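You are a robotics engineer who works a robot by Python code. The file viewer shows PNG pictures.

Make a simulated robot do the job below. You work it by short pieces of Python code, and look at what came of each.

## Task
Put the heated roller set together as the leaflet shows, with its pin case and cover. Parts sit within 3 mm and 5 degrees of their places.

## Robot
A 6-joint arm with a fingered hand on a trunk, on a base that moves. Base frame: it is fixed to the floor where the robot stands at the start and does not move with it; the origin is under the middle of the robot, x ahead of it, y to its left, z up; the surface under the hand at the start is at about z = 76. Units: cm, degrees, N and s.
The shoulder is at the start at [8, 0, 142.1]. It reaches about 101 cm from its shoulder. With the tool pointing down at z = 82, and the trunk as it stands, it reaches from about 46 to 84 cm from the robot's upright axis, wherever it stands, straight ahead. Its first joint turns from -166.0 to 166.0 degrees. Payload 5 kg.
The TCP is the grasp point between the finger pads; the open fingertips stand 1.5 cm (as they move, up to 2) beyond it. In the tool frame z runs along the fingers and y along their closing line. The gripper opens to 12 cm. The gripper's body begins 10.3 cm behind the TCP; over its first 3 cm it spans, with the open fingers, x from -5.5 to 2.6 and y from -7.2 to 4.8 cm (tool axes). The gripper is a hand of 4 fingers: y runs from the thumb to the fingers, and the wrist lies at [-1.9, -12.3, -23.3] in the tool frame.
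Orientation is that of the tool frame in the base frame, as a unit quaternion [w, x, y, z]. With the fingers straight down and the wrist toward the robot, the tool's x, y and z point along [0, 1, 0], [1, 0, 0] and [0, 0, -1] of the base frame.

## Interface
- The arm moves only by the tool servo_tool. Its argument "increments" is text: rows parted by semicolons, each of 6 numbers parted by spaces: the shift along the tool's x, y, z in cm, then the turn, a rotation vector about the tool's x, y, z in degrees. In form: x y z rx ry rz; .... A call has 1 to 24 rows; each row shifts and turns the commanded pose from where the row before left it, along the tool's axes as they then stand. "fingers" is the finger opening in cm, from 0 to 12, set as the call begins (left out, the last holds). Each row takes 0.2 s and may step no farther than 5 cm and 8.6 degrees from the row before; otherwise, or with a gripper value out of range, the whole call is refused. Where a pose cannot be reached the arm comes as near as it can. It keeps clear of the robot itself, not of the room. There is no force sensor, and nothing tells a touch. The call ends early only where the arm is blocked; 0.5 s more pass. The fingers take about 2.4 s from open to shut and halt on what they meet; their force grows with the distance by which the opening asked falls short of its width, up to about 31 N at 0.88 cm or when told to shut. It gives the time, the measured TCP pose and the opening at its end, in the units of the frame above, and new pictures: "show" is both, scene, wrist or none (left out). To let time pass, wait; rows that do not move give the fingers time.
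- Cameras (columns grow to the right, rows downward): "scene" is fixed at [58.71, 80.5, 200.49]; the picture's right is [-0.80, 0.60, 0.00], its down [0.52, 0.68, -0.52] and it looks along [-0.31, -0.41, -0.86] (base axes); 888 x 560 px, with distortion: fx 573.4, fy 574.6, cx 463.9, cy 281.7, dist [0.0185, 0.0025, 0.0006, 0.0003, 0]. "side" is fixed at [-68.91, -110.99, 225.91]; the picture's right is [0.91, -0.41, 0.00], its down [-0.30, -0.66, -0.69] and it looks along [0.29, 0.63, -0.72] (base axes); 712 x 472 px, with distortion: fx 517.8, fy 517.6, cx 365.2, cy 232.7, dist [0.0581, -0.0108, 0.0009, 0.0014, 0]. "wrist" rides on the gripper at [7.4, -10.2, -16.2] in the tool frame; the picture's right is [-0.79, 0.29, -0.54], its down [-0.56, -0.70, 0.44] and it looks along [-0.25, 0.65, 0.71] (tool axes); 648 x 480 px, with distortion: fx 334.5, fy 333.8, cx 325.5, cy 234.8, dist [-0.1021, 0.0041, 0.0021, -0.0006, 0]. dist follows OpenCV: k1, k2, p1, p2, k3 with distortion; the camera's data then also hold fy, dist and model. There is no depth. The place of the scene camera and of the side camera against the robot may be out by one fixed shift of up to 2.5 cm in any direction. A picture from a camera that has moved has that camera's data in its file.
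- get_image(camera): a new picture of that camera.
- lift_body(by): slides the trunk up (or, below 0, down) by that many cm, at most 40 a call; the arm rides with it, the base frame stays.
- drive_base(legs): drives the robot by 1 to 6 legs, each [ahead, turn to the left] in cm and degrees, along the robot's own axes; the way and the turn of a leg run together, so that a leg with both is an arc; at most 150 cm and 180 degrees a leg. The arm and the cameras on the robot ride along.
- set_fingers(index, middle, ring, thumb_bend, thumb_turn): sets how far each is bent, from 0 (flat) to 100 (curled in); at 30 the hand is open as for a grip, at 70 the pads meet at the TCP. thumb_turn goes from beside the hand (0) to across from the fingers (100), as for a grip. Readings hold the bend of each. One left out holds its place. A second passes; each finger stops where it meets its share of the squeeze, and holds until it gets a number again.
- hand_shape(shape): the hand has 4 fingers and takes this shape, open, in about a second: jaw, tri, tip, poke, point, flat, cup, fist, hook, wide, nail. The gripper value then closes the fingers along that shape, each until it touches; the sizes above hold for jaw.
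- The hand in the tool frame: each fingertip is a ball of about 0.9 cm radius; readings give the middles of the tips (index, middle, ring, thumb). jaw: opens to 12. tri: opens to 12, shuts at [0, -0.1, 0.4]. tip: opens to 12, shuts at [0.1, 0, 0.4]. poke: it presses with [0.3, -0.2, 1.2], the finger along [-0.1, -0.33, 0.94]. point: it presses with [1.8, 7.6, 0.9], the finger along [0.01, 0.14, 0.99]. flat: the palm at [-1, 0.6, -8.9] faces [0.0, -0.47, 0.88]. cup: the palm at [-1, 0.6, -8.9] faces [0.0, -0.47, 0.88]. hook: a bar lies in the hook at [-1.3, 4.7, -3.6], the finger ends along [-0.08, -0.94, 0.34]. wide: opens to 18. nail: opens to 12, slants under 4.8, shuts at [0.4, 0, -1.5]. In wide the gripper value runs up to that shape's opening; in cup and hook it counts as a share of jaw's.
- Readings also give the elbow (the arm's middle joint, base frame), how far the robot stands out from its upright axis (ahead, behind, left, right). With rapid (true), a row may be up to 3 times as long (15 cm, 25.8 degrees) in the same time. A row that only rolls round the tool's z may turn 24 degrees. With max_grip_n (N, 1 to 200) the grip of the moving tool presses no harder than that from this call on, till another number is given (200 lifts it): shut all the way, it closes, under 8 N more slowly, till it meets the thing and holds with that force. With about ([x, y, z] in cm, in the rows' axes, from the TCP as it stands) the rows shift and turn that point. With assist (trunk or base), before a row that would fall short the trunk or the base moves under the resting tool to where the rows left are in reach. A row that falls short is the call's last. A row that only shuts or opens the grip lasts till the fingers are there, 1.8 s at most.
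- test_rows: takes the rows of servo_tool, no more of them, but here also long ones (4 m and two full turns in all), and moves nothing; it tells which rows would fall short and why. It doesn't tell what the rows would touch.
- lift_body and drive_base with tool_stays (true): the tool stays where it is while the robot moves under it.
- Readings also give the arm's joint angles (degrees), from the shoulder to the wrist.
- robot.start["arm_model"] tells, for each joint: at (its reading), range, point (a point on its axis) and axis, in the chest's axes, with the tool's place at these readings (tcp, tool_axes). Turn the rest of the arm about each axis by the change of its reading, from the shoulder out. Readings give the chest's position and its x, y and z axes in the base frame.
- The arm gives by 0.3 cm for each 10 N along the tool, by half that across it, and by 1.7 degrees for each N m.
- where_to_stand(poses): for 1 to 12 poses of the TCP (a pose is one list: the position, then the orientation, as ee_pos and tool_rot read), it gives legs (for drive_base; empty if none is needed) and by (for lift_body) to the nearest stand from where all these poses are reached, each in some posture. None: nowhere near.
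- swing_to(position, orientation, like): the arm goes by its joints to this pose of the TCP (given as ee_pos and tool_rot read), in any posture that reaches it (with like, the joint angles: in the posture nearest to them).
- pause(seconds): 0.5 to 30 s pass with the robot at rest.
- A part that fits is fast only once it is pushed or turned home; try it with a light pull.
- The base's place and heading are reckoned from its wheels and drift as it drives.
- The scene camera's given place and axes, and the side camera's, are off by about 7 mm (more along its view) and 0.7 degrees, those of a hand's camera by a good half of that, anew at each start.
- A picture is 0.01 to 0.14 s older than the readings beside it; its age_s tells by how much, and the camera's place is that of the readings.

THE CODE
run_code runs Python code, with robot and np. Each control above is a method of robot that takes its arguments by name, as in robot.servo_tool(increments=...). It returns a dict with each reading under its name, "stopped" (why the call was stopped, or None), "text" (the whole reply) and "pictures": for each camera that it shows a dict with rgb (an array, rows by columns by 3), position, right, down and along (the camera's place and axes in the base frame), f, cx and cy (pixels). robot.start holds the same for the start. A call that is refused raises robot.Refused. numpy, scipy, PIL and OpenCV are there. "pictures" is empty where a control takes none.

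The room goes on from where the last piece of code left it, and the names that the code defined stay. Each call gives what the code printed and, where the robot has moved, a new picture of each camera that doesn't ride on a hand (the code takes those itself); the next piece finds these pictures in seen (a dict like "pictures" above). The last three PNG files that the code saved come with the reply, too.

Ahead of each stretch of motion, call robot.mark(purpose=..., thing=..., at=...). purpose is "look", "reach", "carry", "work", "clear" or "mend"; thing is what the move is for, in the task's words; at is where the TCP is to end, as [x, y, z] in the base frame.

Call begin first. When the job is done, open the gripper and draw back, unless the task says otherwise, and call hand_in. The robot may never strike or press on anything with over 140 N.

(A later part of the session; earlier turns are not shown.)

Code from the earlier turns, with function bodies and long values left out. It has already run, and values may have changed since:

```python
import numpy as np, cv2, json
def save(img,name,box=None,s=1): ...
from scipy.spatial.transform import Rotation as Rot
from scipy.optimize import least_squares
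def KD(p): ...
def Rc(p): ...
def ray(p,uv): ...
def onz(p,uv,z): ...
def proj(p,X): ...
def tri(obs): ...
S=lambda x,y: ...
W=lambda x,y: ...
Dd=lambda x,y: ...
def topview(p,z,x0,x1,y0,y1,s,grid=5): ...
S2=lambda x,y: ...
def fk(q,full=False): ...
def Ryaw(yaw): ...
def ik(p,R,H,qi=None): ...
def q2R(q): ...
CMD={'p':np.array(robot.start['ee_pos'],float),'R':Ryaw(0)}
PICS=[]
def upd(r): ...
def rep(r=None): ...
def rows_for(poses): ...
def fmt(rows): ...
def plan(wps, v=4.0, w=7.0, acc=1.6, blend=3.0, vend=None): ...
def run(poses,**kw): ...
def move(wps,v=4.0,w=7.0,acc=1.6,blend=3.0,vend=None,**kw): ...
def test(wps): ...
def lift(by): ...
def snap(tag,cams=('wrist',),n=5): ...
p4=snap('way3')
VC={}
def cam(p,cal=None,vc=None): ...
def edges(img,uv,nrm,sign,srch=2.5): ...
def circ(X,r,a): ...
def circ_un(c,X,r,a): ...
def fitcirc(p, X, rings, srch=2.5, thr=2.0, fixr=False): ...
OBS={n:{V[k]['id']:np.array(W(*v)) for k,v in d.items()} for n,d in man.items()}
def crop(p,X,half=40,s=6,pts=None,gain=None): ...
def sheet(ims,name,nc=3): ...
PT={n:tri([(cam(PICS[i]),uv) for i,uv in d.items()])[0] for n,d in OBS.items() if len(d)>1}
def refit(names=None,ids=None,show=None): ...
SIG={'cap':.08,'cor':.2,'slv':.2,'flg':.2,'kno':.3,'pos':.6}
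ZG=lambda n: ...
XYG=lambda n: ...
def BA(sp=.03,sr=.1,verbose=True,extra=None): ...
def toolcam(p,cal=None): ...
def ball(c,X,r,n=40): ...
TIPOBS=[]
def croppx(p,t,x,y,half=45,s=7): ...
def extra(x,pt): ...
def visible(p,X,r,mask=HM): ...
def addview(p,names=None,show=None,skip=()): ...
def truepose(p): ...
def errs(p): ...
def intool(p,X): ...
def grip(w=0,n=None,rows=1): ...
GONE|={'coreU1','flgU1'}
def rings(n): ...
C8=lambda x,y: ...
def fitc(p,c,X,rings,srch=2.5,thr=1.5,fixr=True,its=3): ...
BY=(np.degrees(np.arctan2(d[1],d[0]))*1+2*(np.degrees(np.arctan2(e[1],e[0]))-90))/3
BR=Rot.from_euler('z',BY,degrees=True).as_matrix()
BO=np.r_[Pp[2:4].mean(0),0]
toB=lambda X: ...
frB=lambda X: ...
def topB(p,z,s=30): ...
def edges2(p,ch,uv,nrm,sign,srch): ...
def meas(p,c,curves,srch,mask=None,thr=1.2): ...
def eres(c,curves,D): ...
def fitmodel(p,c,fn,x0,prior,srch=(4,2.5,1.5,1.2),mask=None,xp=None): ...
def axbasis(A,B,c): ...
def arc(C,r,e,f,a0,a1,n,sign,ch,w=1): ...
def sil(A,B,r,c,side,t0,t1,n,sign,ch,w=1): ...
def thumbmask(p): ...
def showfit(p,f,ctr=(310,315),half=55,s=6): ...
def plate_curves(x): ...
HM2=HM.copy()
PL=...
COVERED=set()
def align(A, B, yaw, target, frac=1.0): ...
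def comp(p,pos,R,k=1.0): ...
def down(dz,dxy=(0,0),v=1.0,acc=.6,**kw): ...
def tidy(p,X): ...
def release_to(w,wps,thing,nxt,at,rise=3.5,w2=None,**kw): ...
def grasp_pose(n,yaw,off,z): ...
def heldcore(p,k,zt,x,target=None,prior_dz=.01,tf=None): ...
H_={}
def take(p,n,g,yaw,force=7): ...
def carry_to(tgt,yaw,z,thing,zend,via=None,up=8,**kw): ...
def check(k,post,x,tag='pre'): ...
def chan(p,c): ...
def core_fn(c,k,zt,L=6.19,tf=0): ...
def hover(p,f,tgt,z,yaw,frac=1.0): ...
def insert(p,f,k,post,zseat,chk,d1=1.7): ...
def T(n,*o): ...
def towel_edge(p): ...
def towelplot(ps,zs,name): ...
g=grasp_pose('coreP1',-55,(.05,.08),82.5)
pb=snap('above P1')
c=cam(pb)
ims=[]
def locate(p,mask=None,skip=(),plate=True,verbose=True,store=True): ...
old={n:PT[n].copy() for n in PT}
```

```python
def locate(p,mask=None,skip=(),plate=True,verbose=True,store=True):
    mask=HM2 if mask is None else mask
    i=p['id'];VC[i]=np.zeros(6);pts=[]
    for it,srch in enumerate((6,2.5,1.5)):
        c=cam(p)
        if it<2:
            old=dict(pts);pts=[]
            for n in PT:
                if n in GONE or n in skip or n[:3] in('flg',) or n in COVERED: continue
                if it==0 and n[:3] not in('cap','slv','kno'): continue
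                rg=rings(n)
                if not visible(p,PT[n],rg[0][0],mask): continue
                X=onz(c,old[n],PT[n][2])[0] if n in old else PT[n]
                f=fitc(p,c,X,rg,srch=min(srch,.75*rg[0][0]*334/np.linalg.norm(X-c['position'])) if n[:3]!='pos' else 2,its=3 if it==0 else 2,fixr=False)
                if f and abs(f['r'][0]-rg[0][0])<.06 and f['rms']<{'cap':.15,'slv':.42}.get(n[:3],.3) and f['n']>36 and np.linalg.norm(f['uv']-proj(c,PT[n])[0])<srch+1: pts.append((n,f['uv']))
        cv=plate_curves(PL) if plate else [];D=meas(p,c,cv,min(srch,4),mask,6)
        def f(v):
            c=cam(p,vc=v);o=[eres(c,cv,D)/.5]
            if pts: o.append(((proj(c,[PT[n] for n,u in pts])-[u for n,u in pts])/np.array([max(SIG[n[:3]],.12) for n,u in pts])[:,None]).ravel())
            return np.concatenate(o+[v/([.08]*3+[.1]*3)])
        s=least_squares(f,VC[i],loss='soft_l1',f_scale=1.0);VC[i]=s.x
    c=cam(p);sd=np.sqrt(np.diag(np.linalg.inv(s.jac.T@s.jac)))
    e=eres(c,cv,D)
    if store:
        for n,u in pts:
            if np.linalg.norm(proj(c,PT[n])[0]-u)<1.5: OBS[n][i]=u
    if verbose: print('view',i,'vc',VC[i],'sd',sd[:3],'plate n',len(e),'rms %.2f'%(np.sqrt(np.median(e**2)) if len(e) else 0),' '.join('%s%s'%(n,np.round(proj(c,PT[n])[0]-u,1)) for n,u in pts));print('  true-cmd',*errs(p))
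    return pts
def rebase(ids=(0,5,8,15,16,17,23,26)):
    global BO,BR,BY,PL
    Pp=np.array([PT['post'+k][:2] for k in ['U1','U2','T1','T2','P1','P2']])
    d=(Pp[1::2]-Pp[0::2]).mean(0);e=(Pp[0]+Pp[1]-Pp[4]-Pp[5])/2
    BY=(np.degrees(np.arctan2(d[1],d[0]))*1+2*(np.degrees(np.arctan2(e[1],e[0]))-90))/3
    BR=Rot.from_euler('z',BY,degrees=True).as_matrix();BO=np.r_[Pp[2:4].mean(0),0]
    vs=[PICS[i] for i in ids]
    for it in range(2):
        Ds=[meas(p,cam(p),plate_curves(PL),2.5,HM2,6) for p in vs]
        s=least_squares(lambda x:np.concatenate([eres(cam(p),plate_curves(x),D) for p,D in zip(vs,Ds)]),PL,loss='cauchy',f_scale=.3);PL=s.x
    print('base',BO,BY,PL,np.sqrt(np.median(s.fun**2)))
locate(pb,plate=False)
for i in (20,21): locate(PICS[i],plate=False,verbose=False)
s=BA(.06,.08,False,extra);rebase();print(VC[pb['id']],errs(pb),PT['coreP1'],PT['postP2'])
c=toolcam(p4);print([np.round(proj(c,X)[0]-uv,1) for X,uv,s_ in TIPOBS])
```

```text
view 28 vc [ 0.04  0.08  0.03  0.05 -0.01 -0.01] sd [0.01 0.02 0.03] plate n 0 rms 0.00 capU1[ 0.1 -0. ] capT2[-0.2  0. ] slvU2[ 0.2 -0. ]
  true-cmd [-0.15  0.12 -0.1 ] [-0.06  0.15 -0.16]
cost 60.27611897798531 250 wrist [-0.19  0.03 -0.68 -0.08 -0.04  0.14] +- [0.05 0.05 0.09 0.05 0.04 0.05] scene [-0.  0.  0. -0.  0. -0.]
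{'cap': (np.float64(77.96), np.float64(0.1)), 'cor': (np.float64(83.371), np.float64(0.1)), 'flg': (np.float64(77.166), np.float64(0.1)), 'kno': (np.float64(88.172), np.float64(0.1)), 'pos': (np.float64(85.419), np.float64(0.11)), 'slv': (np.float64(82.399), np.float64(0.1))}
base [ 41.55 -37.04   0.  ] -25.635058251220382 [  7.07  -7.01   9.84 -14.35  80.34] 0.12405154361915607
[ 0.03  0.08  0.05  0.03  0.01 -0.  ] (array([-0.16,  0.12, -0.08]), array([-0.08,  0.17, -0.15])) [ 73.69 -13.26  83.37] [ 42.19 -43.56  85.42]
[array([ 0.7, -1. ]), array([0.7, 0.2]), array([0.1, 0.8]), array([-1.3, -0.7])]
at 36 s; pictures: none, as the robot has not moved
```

```python
g=grasp_pose('coreP1',-55,(.05,.1),82.6)
h=take(pb,'coreP1',g,-55)
f0=heldcore(H_['pre'],'P',H_['zt'],np.r_[H_['t'][:2],H_['t'][:2],0])
f=heldcore(h,'P',H_['zt'],f0['x'])
sheet([showfit(H_['pre'],f0),showfit(h,f)],'b.png',2)
assert np.abs(f['x'][:4]).max()<.5
carry_to(PT['postP2']+[-.05,-.25,0],-28,(95.8,93.3),'medium roller core',86.3,via=[((58,-25,95.5),-42)],up=9)
p,f=check('P','postP2',f['x'])
sheet([showfit(p,f),crop(p,(290,360),110,3)],'a.png',2)
```

```text
t 37.1 pos [73.57, -13.31, 82.65] err [-0.18  0.02 -0.03] rot err [0.28 0.17 0.37] w 3.38 H 133.13 stop None q [4.5, 29.7, 0.0, 77.6, -27.5, -82.5, 47.8]
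view 29 vc [ 0.01  0.08  0.03  0.05 -0.02 -0.06] sd [0.01 0.01 0.02] plate n 0 rms 0.00 capU1[-0. -0.] capT2[-0.  0.] slvU2[ 0.1 -0.1]
  true-cmd [-0.17  0.1   0.03] [0.2  0.15 0.2 ]
in tool [ 0.07  0.08 -0.66]
t 38.4 pos [73.6, -13.3, 82.69] err [-0.15  0.03  0.01] rot err [0.17 0.13 0.01] w 1.23 H 133.13 stop None q [4.5, 29.7, 0.0, 77.6, -27.5, -82.5, 47.8]
[[1.04, 1.58, 0.48], [-1.08, 1.55, 0.48], [-3.29, -0.79, -6.62], [0.04, -1.82, 0.38]]
held [0.08 0.16 0.07 0.18 0.  ] rms 0.16 [44, 21, 60, 19, 0]
held [0.07 0.12 0.06 0.08 0.  ] rms 0.20 [26, 14, 67, 20, 0]
t 42.3 pos [42.2, -43.72, 93.25] err [ 0.06  0.09 -0.05] rot err [-0.06  0.1  -0.15] w 1.16 H 133.13 stop None q [60.3, 20.6, 0.0, 112.1, 18.7, -99.7, -23.5]
view 31 vc [-0.06 -0.03  0.01 -0.03 -0.05  0.09] sd [0.01 0.02 0.02] plate n 83 rms 0.07 capP1[ 0.  -0.1] postU1[-0.2 -0.1] postT1[-0.3 -0.2] postP1[-0.1 -0.1]
  true-cmd [0.1  0.06 0.02] [-0.15  0.15 -0.06]
held [0.04 0.13 0.17 0.02 0.  ] rms 0.24 [36, 14, 61, 18, 0] top [ 0.19 -0.22 93.98] bottom [ 0.13 -0.05 87.18]
at 42 s; pictures: scene, side, b.png, a.png
```

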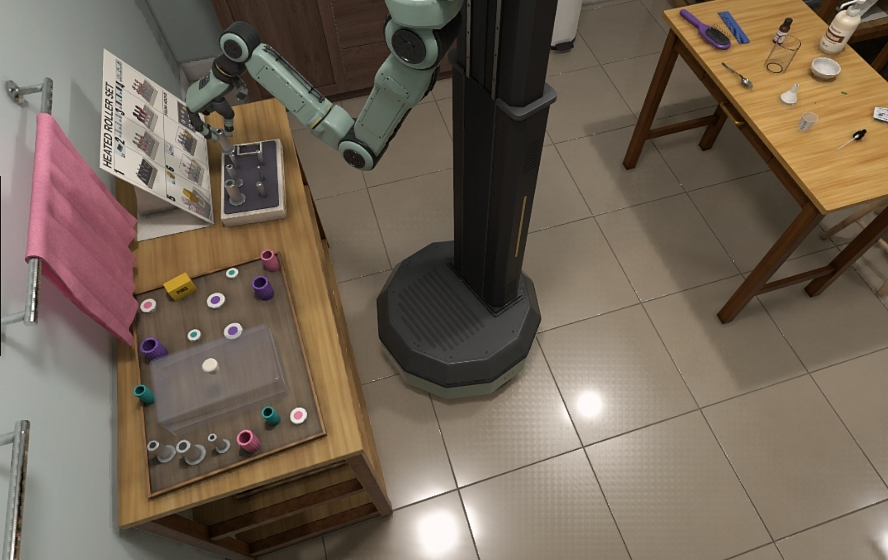

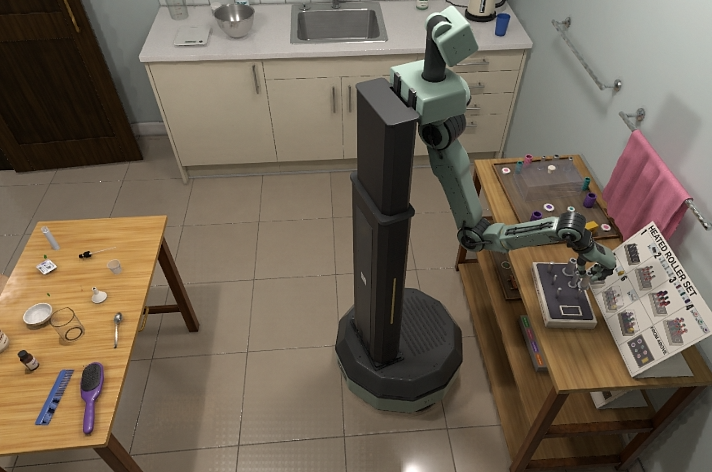

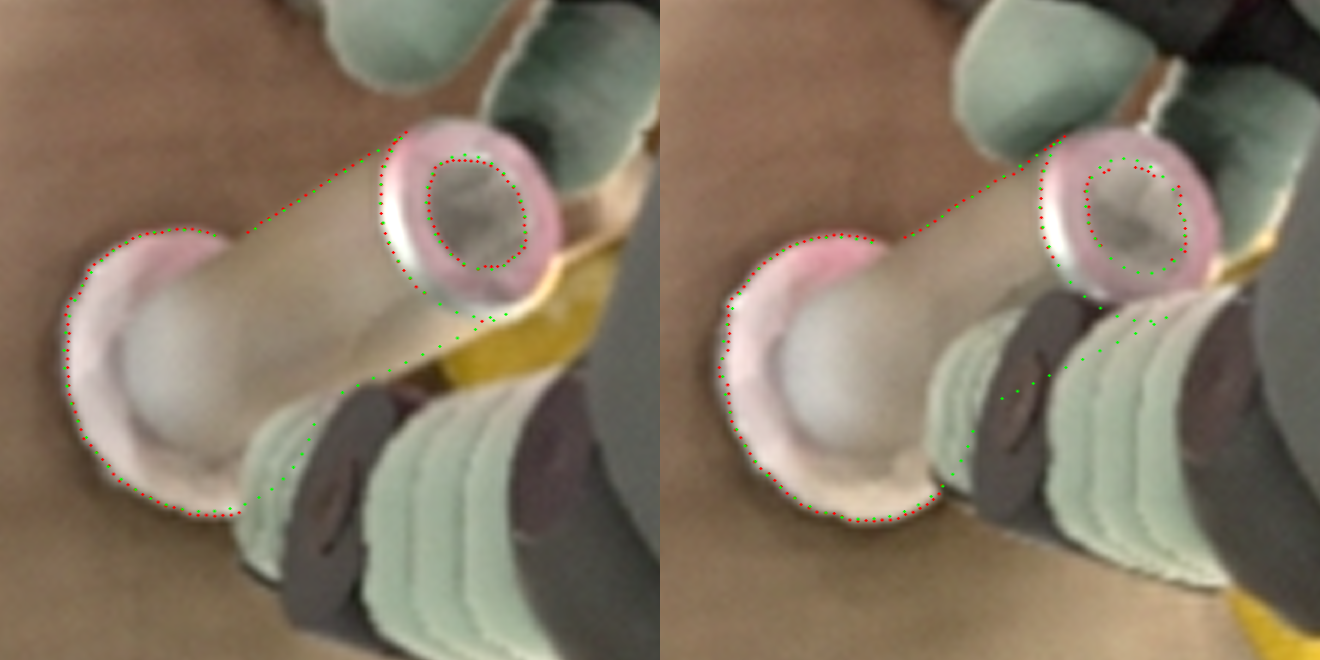

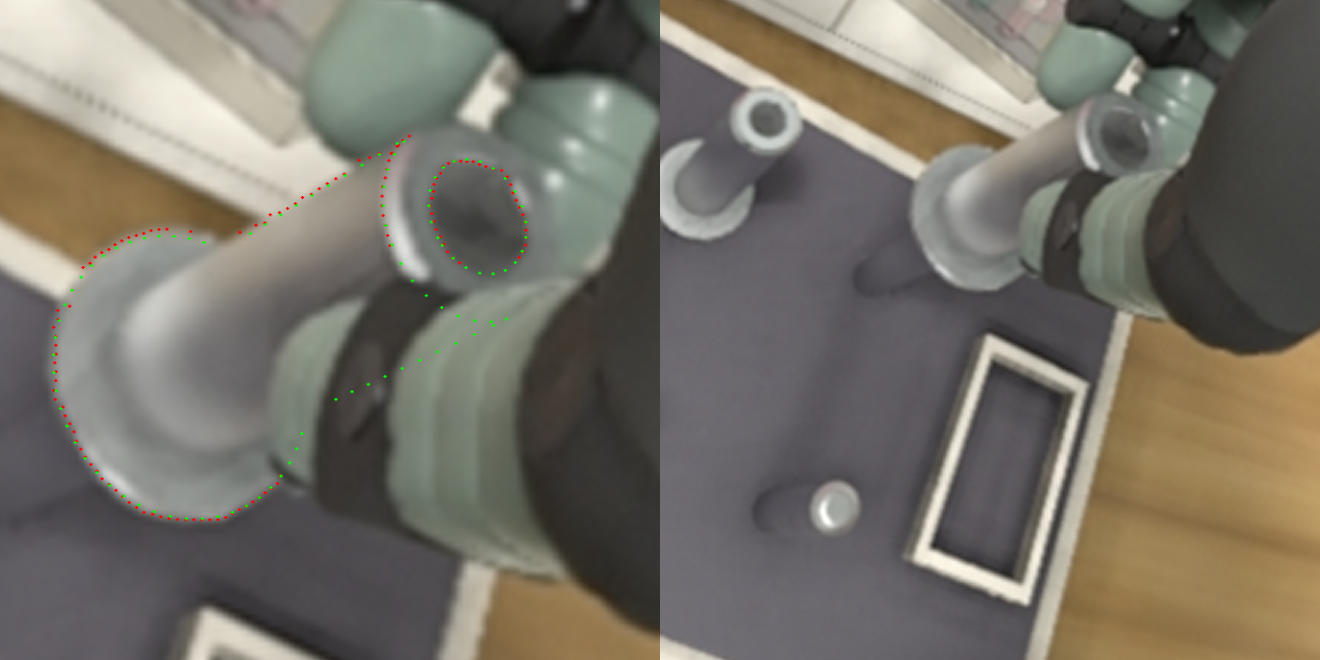

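```python
def place_core(p,f,k,post,yaw):
    hover(p,f,PT[post],86.0,yaw)
    p,f=check(k,post,f['x'])
    if np.linalg.norm(f['wB'][:2]-PT[post][:2])>.25 or f['rms']>.35:
        sheet([showfit(p,f)],'a.png',1);raise Exception('off')
    return insert(p,f,k,post,PL[4]+.07,check)
p,f=place_core(p,f,'P','postP2',-28)
```

```text
t 43.4 pos [41.93, -43.46, 92.15] err [-0.03  0.15  0.02] rot err [ 0.21  0.2  -0.31] w 1.28 H 133.13 stop None q [60.3, 18.5, 0.0, 112.8, 18.5, -97.3, -24.4]
view 32 vc [ 0.   -0.14 -0.05  0.01 -0.08  0.14] sd [0.01 0.02 0.02] plate n 79 rms 0.08 capP1[ 0.  -0.1] postU1[-0.1 -0.2] postT1[-0.3 -0.3] postP1[ 0.1 -0.3]
  true-cmd [0.   0.14 0.02] [ 0.13  0.15 -0.17]
held [0.02 0.15 0.26 0.03 0.  ] rms 0.21 [36, 15, 59, 12, 0] top [-0.09  0.06 92.8 ] bottom [-0.04  0.2  86.  ]
t 44.7 pos [41.96, -43.75, 90.5] err [-0.04  0.06  0.07] rot err [ 0.31  0.26 -0.31] w 1.38 H 133.13 stop None q [60.5, 17.6, 0.0, 111.0, 18.6, -94.8, -25.4]
view 33 vc [ 0.03 -0.1   0.02 -0.01 -0.12  0.  ] sd [0.01 0.02 0.02] plate n 74 rms 0.08 capP1[ 0.  -0.1] postU1[-0.2 -0.2] postT1[-0.5 -0.4] postP1[ 0.  -0.3]
  true-cmd [-0.03  0.07  0.04] [ 0.27  0.19 -0.14]
held [-0.02  0.21  0.32  0.05  0.  ] rms 0.22 [36, 14, 57, 9, 0] top [-0.05 -0.28 91.13] bottom [ 0.01 -0.01 84.32]
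t 46.2 pos [42.09, -43.47, 86.65] err [0.06 0.19 0.13] rot err [-0.02 -0.08 -0.21] w 1.39 H 133.13 stop None q [60.4, 14.5, 0.0, 108.0, 18.6, -88.6, -27.3]
view 34 vc [0.06 0.06 0.02 0.01 0.14 0.1 ] sd [0.01 0.01 0.02] plate n 70 rms 0.07 postU1[-0.  -0.1] postT1[-0.1 -0.1] postP1[ 0.2 -0. ]
  true-cmd [0.05 0.15 0.04] [-0.02  0.05 -0.11]
held [0.1  0.21 0.09 0.07 0.  ] rms 0.26 [14, 12, 68, 18, 0] top [ 0.13  0.05 87.22] bottom [ 0.03 -0.05 80.42]
at 46 s; pictures: scene, side, a.png
```

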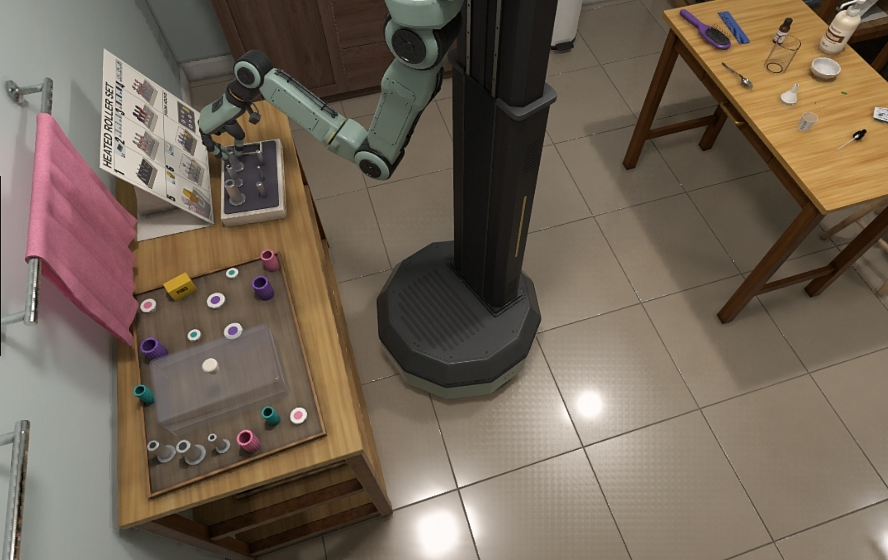

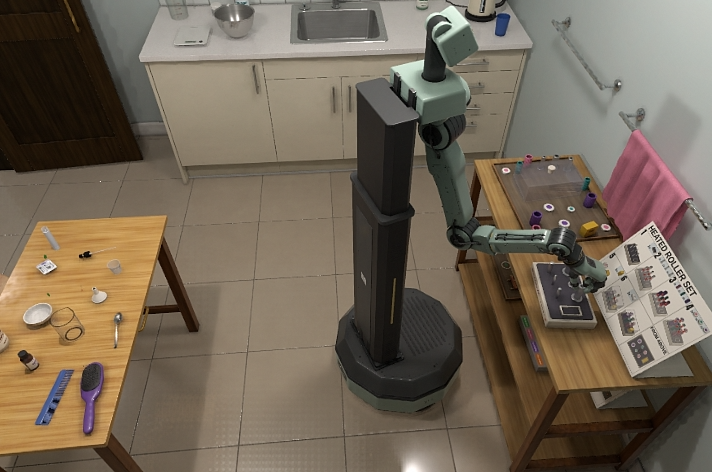

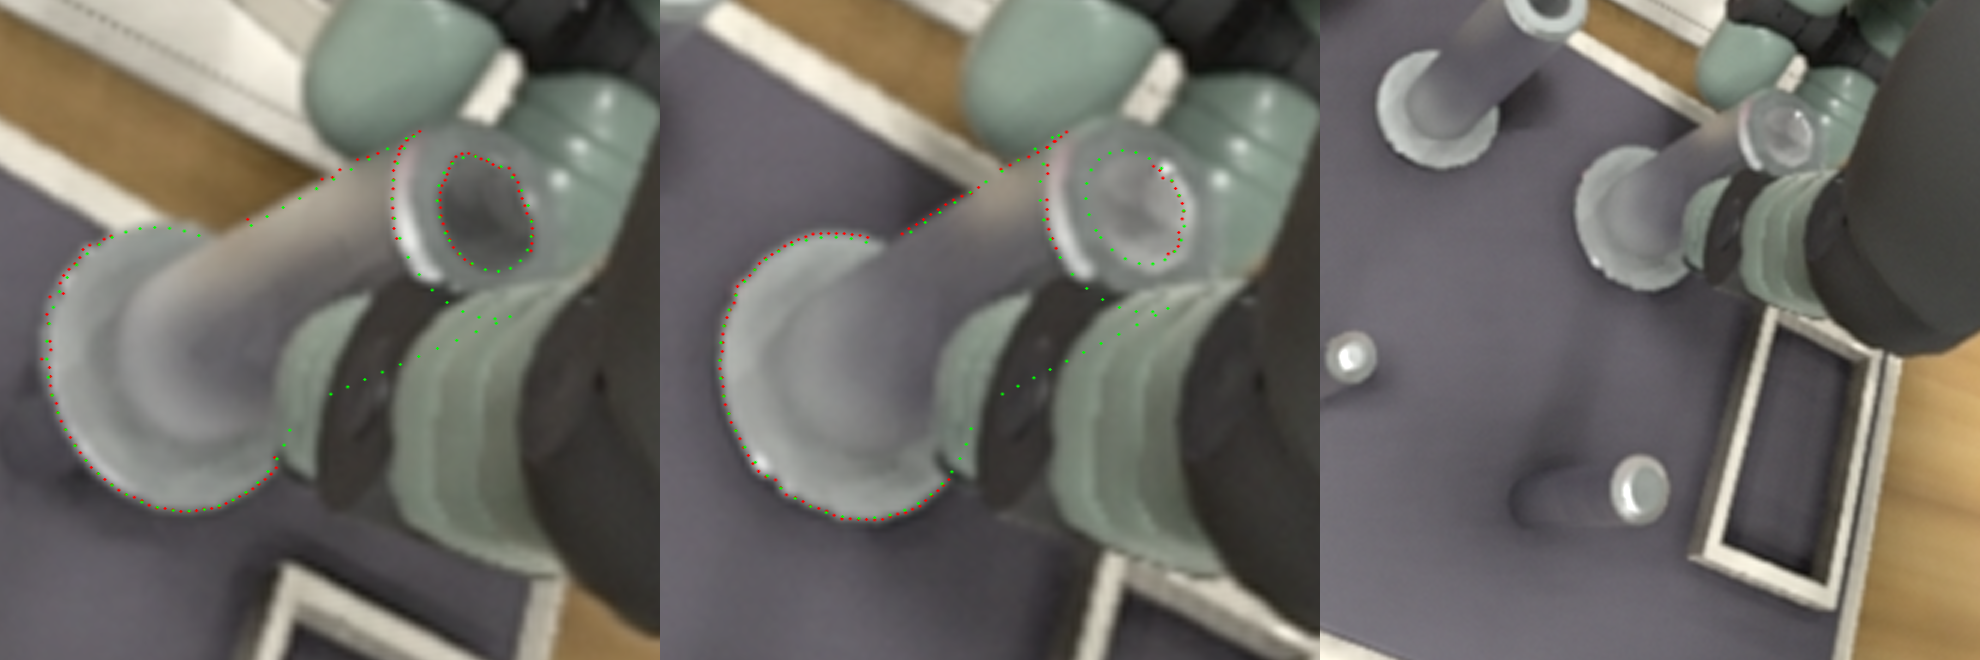

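```python
for n,yaws in (('coreT2',(20,25,30)),('coreU2',(10,15,20)),('coreP2',(-14,-10,0)),('slvT1',(-30,-15,0)),('slvU2',(-70,-50,-30))):
    for yaw in yaws:
        o=''
        for H in (133,130,128,126,124):
            X=PT[n].copy();X[2]-=.8;az=np.degrees(np.arctan2(X[1],X[0]-8));dy=yaw-az
            qq,e=ik(X,Ryaw(yaw),H,np.array([-az+dy*.3,40,70,dy*.6,-70,-dy*.7]));o+='  H%d: %s'%(H,'elbow %d'%qq[2] if e<.05 else '--')
        print(n,yaw,o)
g=grasp_pose('coreT2',25,(.02,.15),82.6)
q=release_to(3.3,[((58,-14,93),-5),(g+[-2,-2,9.5],22),(g+[0,0,2.8],25)],'medium roller core','small roller core',g,rise=5,blend=4,v=4.8)
pb=snap('above T2');locate(pb,plate=False)
save(pb['rgb'],'a.png',s=2)
```

```text
coreT2 20   H133: elbow 63  H130: elbow 67  H128: elbow 70  H126: elbow 72  H124: elbow 73
coreT2 25   H133: elbow 62  H130: elbow 66  H128: elbow 69  H126: elbow 71  H124: elbow 73
coreT2 30   H133: elbow 61  H130: elbow 65  H128: elbow 67  H126: elbow 69  H124: elbow 71
coreU2 10   H133: elbow 47  H130: elbow 52  H128: elbow 55  H126: elbow 58  H124: elbow 60
coreU2 15   H133: elbow 46  H130: elbow 52  H128: elbow 55  H126: elbow 57  H124: elbow 59
coreU2 20   H133: elbow 45  H130: elbow 51  H128: elbow 53  H126: elbow 56  H124: elbow 58
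coreP2 -14   H133: --  H130: elbow 27  H128: elbow 33  H126: elbow 37  H124: elbow 41
coreP2 -10   H133: --  H130: elbow 30  H128: elbow 35  H126: elbow 39  H124: elbow 42
coreP2 0   H133: elbow 21  H130: elbow 33  H128: elbow 37  H126: elbow 41  H124: elbow 44
slvT1 -30   H133: elbow 39  H130: elbow 45  H128: elbow 48  H126: elbow 51  H124: elbow 54
slvT1 -15   H133: elbow 44  H130: elbow 50  H128: elbow 53  H126: elbow 56  H124: elbow 58
slvT1 0   H133: elbow 45  H130: elbow 50  H128: elbow 53  H126: elbow 56  H124: elbow 58
slvU2 -70   H133: elbow 40  H130: elbow 46  H128: elbow 49  H126: elbow 52  H124: elbow 55
slvU2 -50   H133: elbow 56  H130: elbow 60  H128: elbow 63  H126: elbow 65  H124: elbow 67
slvU2 -30   H133: elbow 63  H130: elbow 67  H128: elbow 70  H126: elbow 72  H124: elbow 74
open 3.18 47.6
t 52.2 pos [78.57, 22.27, 85.34] err [ 0.1   0.16 -0.06] rot err [-0.19  0.12  0.16] w 3.2 H 133.13 stop None q [-14.3, 38.6, 0.0, 66.3, 6.9, -68.7, -11.3]
view 36 vc [-0.01  0.21 -0.03  0.14 -0.07  0.05] sd [0.01 0.02 0.03] plate n 0 rms 0.00 slvT1[-0.  -0.2] slvP2[0.3 0.1] slvT2[-0.2  0.5] capP2[ 0.  -0.1]
  true-cmd [ 0.16  0.26 -0.05] [-0.11  0.11  0.22]
at 52 s; pictures: scene, side, a.png
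```

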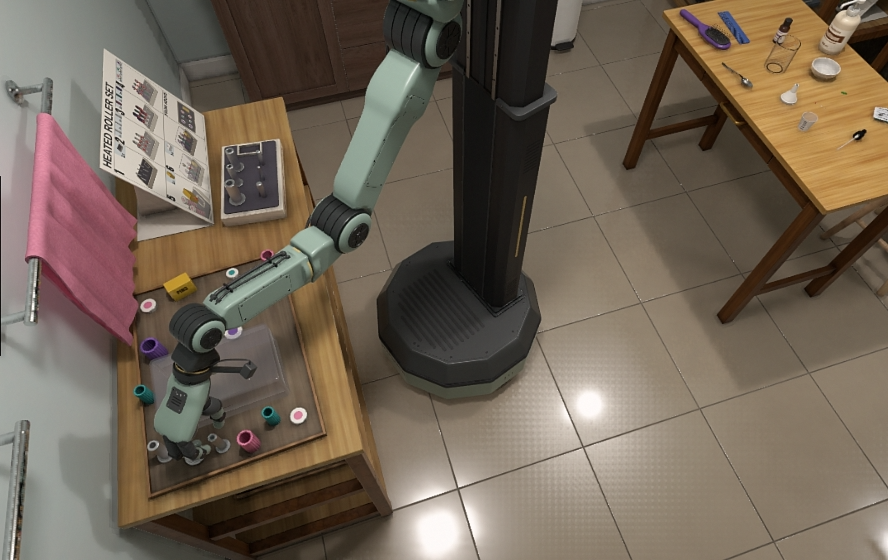

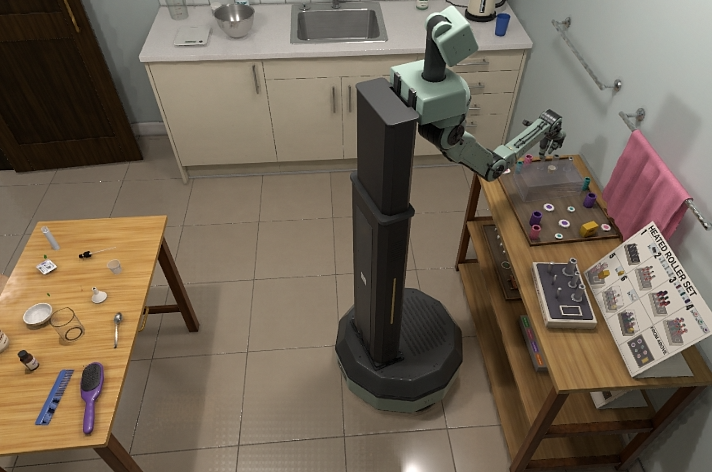

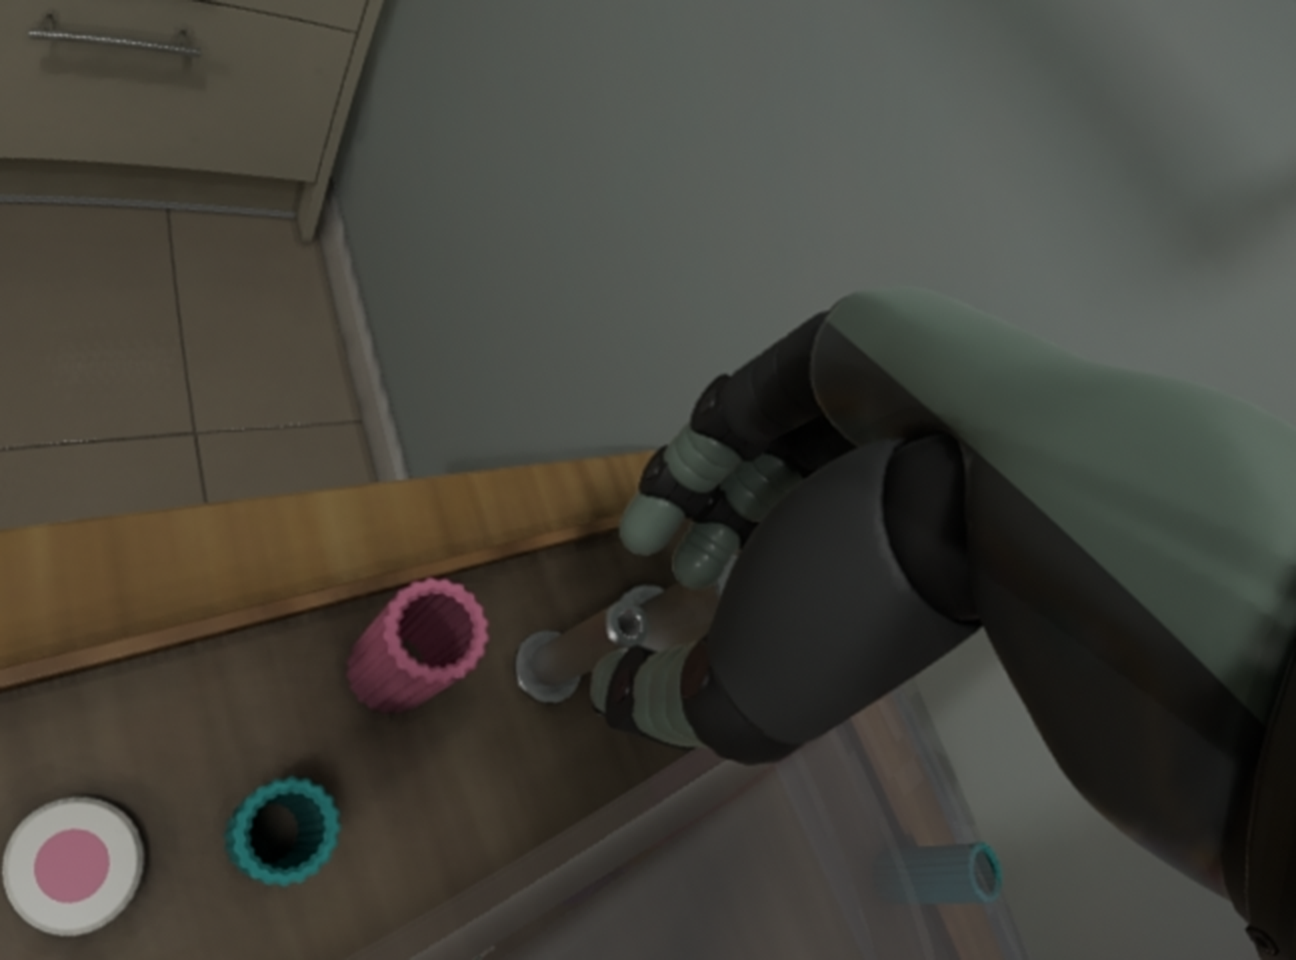

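```python
def refine_target(p,n):
    m=n.replace('core','flg');rg=rings(m)
    if m.startswith('flg'): rg=[(rg[0][0],-1,'B',(180,100))]
    f=fitc(p,cam(p),PT[m],rg,srch=4,its=3)
    d=f['X']-PT[m];print('target shift',d,'rms %.2f'%f['rms'],f['n'])
    assert np.linalg.norm(d)<.4 and f['rms']<.45
    OBS[m][p['id']]=f['uv'];PT[m]=PT[m]+d
    if m!=n: PT[n]=PT[n]+d
    return f
def take_core(pb,n,yaw,off):
    refine_target(pb,n);k=n[4]
    g=grasp_pose(n,yaw,off,82.55)
    h=take(pb,n,g,yaw)
    f0=heldcore(H_['pre'],k,H_['zt'],np.r_[H_['t'][:2],H_['t'][:2],0])
    f=heldcore(h,k,H_['zt'],f0['x'])
    sheet([showfit(H_['pre'],f0),showfit(h,f)],'b.png',2)
    assert np.abs(f['x'][:4]).max()<.5
    return f
f=take_core(pb,'coreT2',25,(.02,.18))
carry_to(PT['postT1']+[-.1,-.15,0],-28,(95.8,93.2),'small roller core',86.3,via=[((70,10,97),12),((48,-22,96.2),-18)],up=10,v=4.8)
p,f=check('T','postT1',f['x'])
sheet([showfit(p,f),crop(p,(290,360),110,3)],'a.png',2)
```

```text
target shift [0.05 0.02 0.  ] rms 0.15 40
t 53.5 pos [78.33, 21.88, 82.65] err [-0.    0.02  0.05] rot err [-0.21  0.17  0.28] w 3.2 H 133.13 stop None q [-14.0, 37.3, 0.0, 63.8, 7.3, -64.9, -12.0]
view 37 vc [ 0.04  0.11  0.02  0.12 -0.09  0.02] sd [0.01 0.01 0.03] plate n 0 rms 0.00 slvT1[-0.  -0.2] slvP2[0.4 0. ] slvT2[-0.2  0.7] capP2[ 0.  -0.1]
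  true-cmd [ 0.06  0.13 -0.05] [-0.19  0.14  0.33]
in tool [ 0.1   0.33 -0.83]
t 55.0 pos [78.32, 21.92, 82.64] err [-0.01  0.06  0.04] rot err [-0.21  0.17  0.38] w 0.86 H 133.13 stop None q [-14.0, 37.3, 0.0, 63.9, 7.2, -64.9, -12.0]
[[1.13, 1.59, 0.55], [-1.08, 0.85, 0.54], [-3.31, -0.77, -6.56], [0.01, -1.74, 0.38]]
held [0.11 0.32 0.09 0.34 0.  ] rms 0.29 [45, 26, 58, 17, 10]
held [ 0.35  0.34  0.3  -0.07  0.  ] rms 0.18 [16, 11, 70, 18, 0]
t 59.6 pos [38.55, -35.57, 93.24] err [0.17 0.15 0.04] rot err [ 0.06 -0.1   0.26] w 0.49 H 133.13 stop None q [59.2, 10.4, 0.0, 127.6, 19.0, -104.4, -21.1]
view 39 vc [-0.1  -0.01 -0.04  0.12 -0.03  0.01] sd [0.01 0.02 0.03] plate n 90 rms 0.09 capU1[ 0.1 -0. ] capT1[ 0.  -0.1] capP1[ 0.  -0.1] postU1[-0.1  0.2]
  true-cmd [ 0.23  0.08 -0.06] [ 0.1  -0.04  0.3 ]
held [0.45 0.18 0.34 0.03 0.  ] rms 0.30 [43, 16, 73, 20, 0] top [ 0.51  0.24 93.97] bottom [ 0.3   0.22 87.16]
at 60 s; pictures: scene, side, b.png, a.png
```

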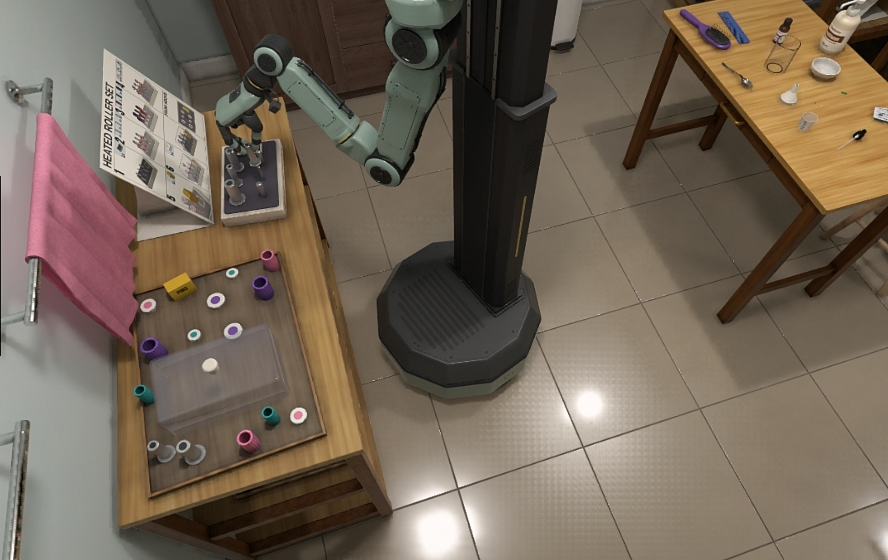

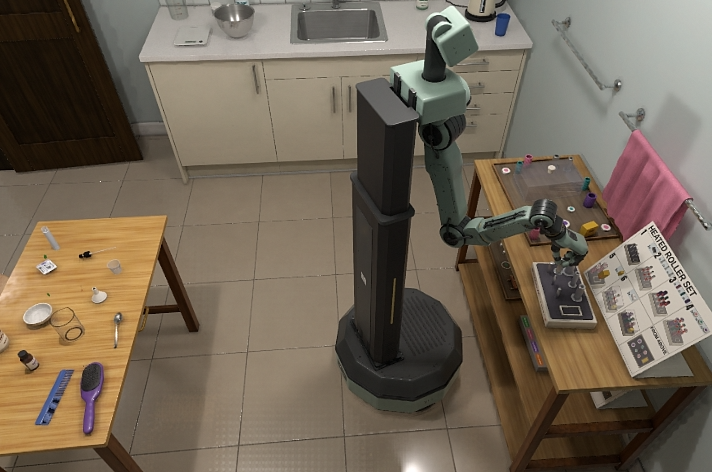

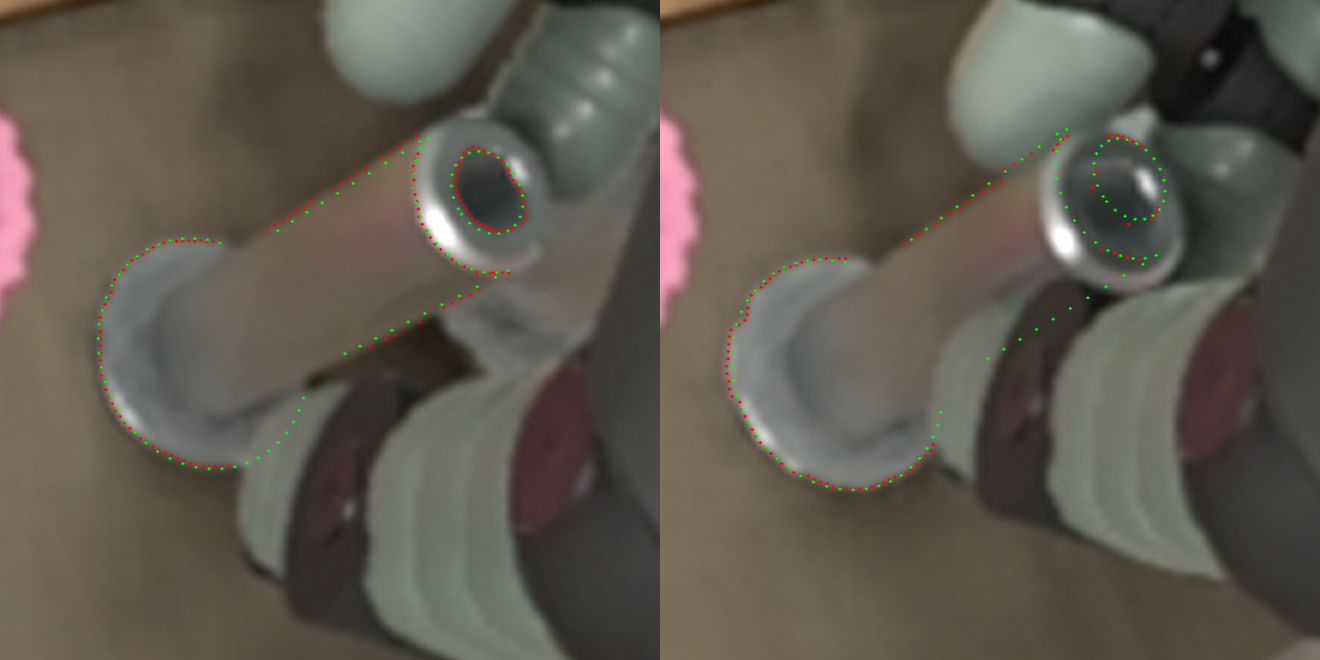

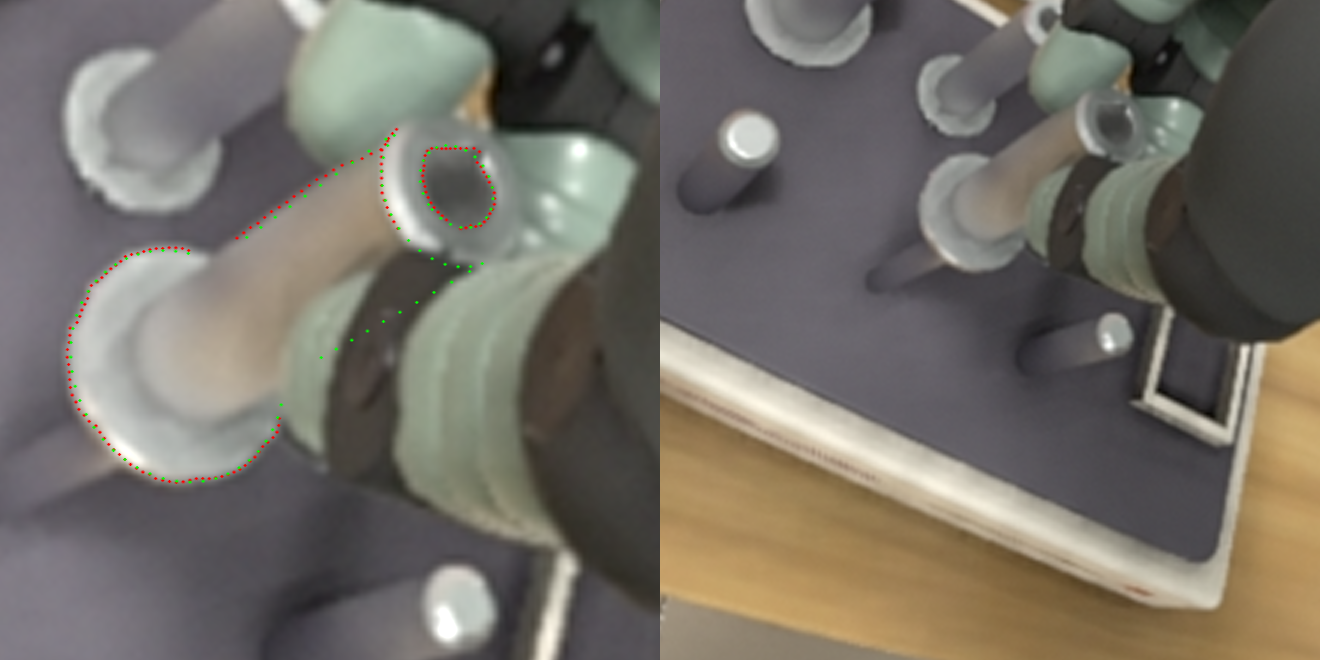

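```python
print(p['tips'])
p,f=place_core(p,f,'T','postT1',-28)
```

```text
[[ 1.22  1.38  0.44]
 [-1.09  0.73  0.53]
 [-3.32 -0.53 -7.54]
 [-0.05 -1.39  0.34]]
t 60.6 pos [38.04, -35.8, 91.9] err [ 0.14  0.15 -0.13] rot err [-0.01 -0.05  0.04] w 0.49 H 133.13 stop None q [61.1, 8.3, 0.0, 127.2, 20.7, -101.2, -22.1]
view 40 vc [-0.02 -0.03 -0.05  0.13 -0.02 -0.02] sd [0.01 0.02 0.03] plate n 88 rms 0.11 capU1[ 0.1 -0. ] capT1[-0.1 -0. ] capP1[ 0.1 -0.1]
  true-cmd [ 0.08  0.07 -0.1 ] [-0.02  0.02  0.09]
held [0.45 0.19 0.34 0.05 0.  ] rms 0.23 [41, 16, 74, 14, 0] top [-0.15 -0.02 92.77] bottom [-0.14 -0.03 85.97]
t 61.9 pos [38.22, -35.75, 90.23] err [ 0.18  0.18 -0.1 ] rot err [-0.01 -0.05  0.04] w 0.49 H 133.13 stop None q [60.9, 6.8, 0.0, 125.7, 20.4, -98.4, -23.0]
view 41 vc [ 0.   -0.04 -0.08  0.13  0.02  0.12] sd [0.01 0.02 0.03] plate n 88 rms 0.13 capU1[ 0.1 -0. ] capT1[-0.  -0.1] postU1[-0.2  0.4]
  true-cmd [ 0.06  0.05 -0.05] [0.05 0.13 0.03]
held [0.45 0.19 0.33 0.06 0.  ] rms 0.20 [42, 16, 75, 16, 0] top [-0.02 -0.01 91.12] bottom [-0.01 -0.03 84.31]
t 63.3 pos [38.11, -35.87, 86.3] err [ 0.05  0.05 -0.13] rot err [-0.17 -0.01  0.04] w 0.49 H 133.13 stop None q [60.9, 3.7, 0.0, 121.9, 20.2, -92.0, -25.5]
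view 42 vc [-0.05 -0.06 -0.06  0.17  0.03  0.03] sd [0.01 0.01 0.02] plate n 82 rms 0.17 capU1[ 0.1 -0. ] capT1[ 0.  -0.1] postU1[-0.2  0.5]
  true-cmd [ 0.04 -0.   -0.05] [0.09 0.09 0.1 ]
held [0.57 0.35 0.36 0.09 0.  ] rms 0.20 [27, 9, 75, 15, 0] top [ 0.17 -0.02 87.22] bottom [ 0.   -0.06 80.41]
at 63 s; pictures: scene, side, a.png
```

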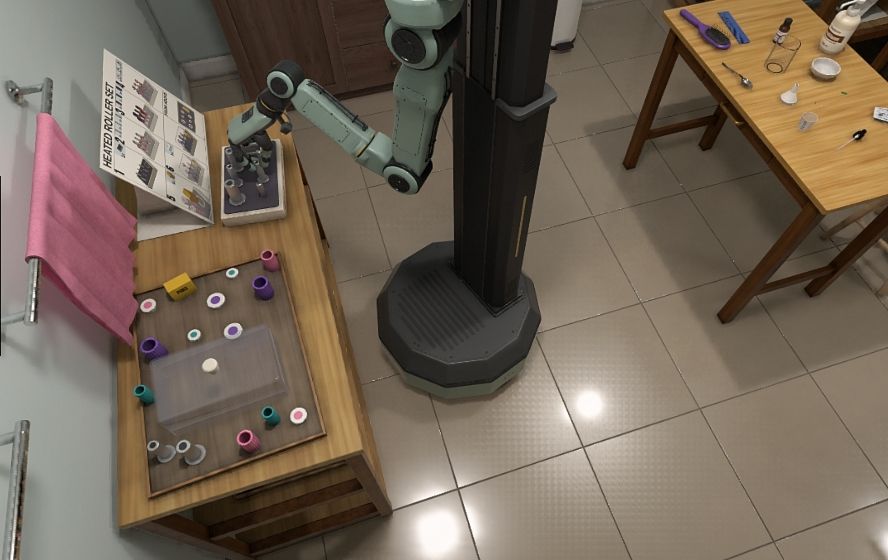

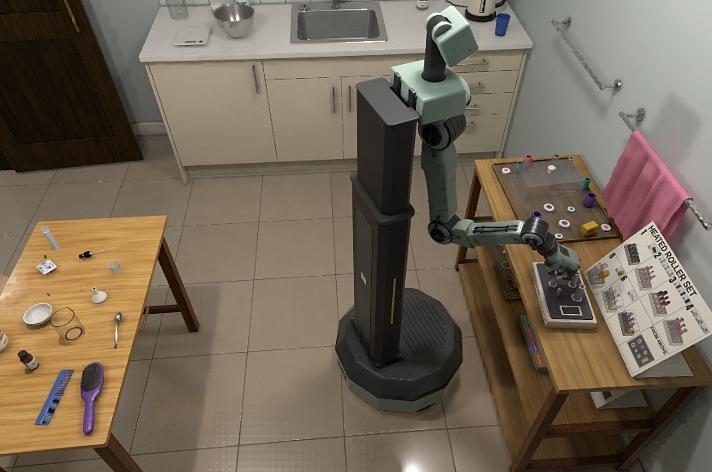

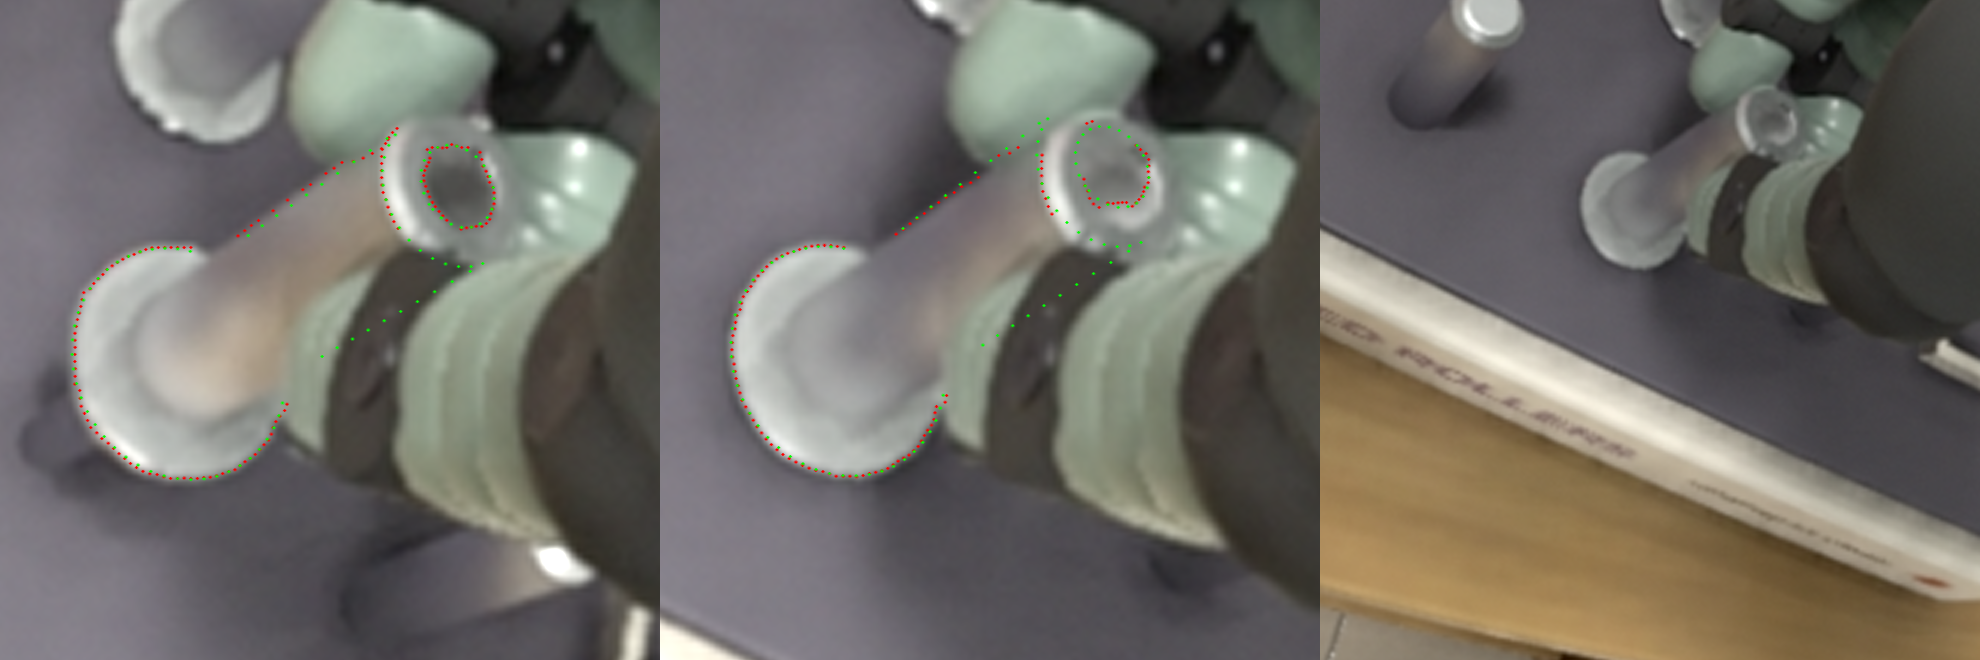

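```python
g=grasp_pose('coreU2',15,(.05,-.05),82.55)
q=release_to(3.2,[((58,-10,93),-7),(g+[-2,-2,9.5],13),(g+[0,0,2.8],15)],'small roller core','large roller core',g,rise=5,blend=4,v=4.8,w2=4.1)
pb=snap('above U2');locate(pb,plate=False)
f=take_core(pb,'coreU2',15,(.05,-.05))
carry_to(PT['postU1']+[-.1,-.1,0],-25,(95.8,93.2),'large roller core',86.3,via=[((73,9,97),6),((49,-20,96.2),-16)],up=10,v=4.8)
p,f=check('U','postU1',f['x'])
sheet([showfit(p,f),crop(p,(290,360),110,3)],'a.png',2)
```

```text
open 3.13 64.9
t 69.4 pos [83.91, 20.47, 85.36] err [-0.04  0.18  0.01] rot err [-0.09  0.07 -0.05] w 3.89 H 133.13 stop None q [-13.4, 46.3, 0.0, 51.7, 1.1, -61.0, -1.7]
view 44 vc [ 0.2   0.02  0.05 -0.02 -0.01  0.04] sd [0.06 0.07 0.06] plate n 0 rms 0.00 slvT1[ 0. -0.]
  true-cmd [-0.01  0.22  0.01] [0.01 0.15 0.01]
target shift [0.03 0.02 0.  ] rms 0.14 40
t 70.4 pos [83.96, 20.04, 82.49] err [-0.04 -0.05 -0.05] rot err [ 0.11  0.08 -0.13] w 3.89 H 133.13 stop None q [-13.2, 46.6, 0.0, 46.2, 1.3, -55.9, -2.1]
view 45 vc [ 0.09  0.06 -0.01  0.    0.    0.03] sd [0.06 0.08 0.06] plate n 0 rms 0.00 slvT1[-0. -0.]
  true-cmd [ 0.03  0.22 -0.01] [0.01 0.21 0.02]
in tool [ 0.06 -0.1  -0.84]
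t 71.7 pos [83.97, 20.07, 82.54] err [-0.03 -0.02  0.  ] rot err [-0.06  0.06 -0.04] w 1.86 H 133.13 stop None q [-13.2, 46.6, 0.0, 46.4, 1.3, -55.9, -2.1]
[[1.15, 1.8, 0.48], [-1.09, 1.86, 0.51], [-3.37, -0.81, -6.6], [-0.07, -1.96, 0.32]]
held [ 0.12 -0.06  0.09 -0.07  0.  ] rms 0.24 [45, 27, 58, 20, 6]
held [ 0.07  0.08  0.06 -0.01  0.  ] rms 0.22 [38, 16, 65, 19, 0]
t 76.2 pos [40.71, -30.31, 93.12] err [-0.19  0.13 -0.08] rot err [ 0.19  0.12 -0.07] w 1.8 H 133.13 stop None q [52.2, 7.3, 0.0, 132.1, 16.5, -105.2, -17.9]
view 47 vc [ 0.01 -0.03  0.05  0.01 -0.02  0.02] sd [0.01 0.02 0.02] plate n 82 rms 0.09 capU1[0. 0.] capT1[0.  0.1] capT2[ 0.1 -0. ] capP1[-0.  -0.1] slvP1[-0.1 -0.2]
  true-cmd [-0.09  0.1  -0.04] [0.22 0.18 0.03]
held [ 0.1  -0.05  0.06 -0.18  0.  ] rms 0.23 [31, 14, 66, 19, 0] top [-0.19  0.11 94.  ] bottom [-0.36  0.16 87.21]
at 76 s; pictures: scene, side, b.png, a.png
```

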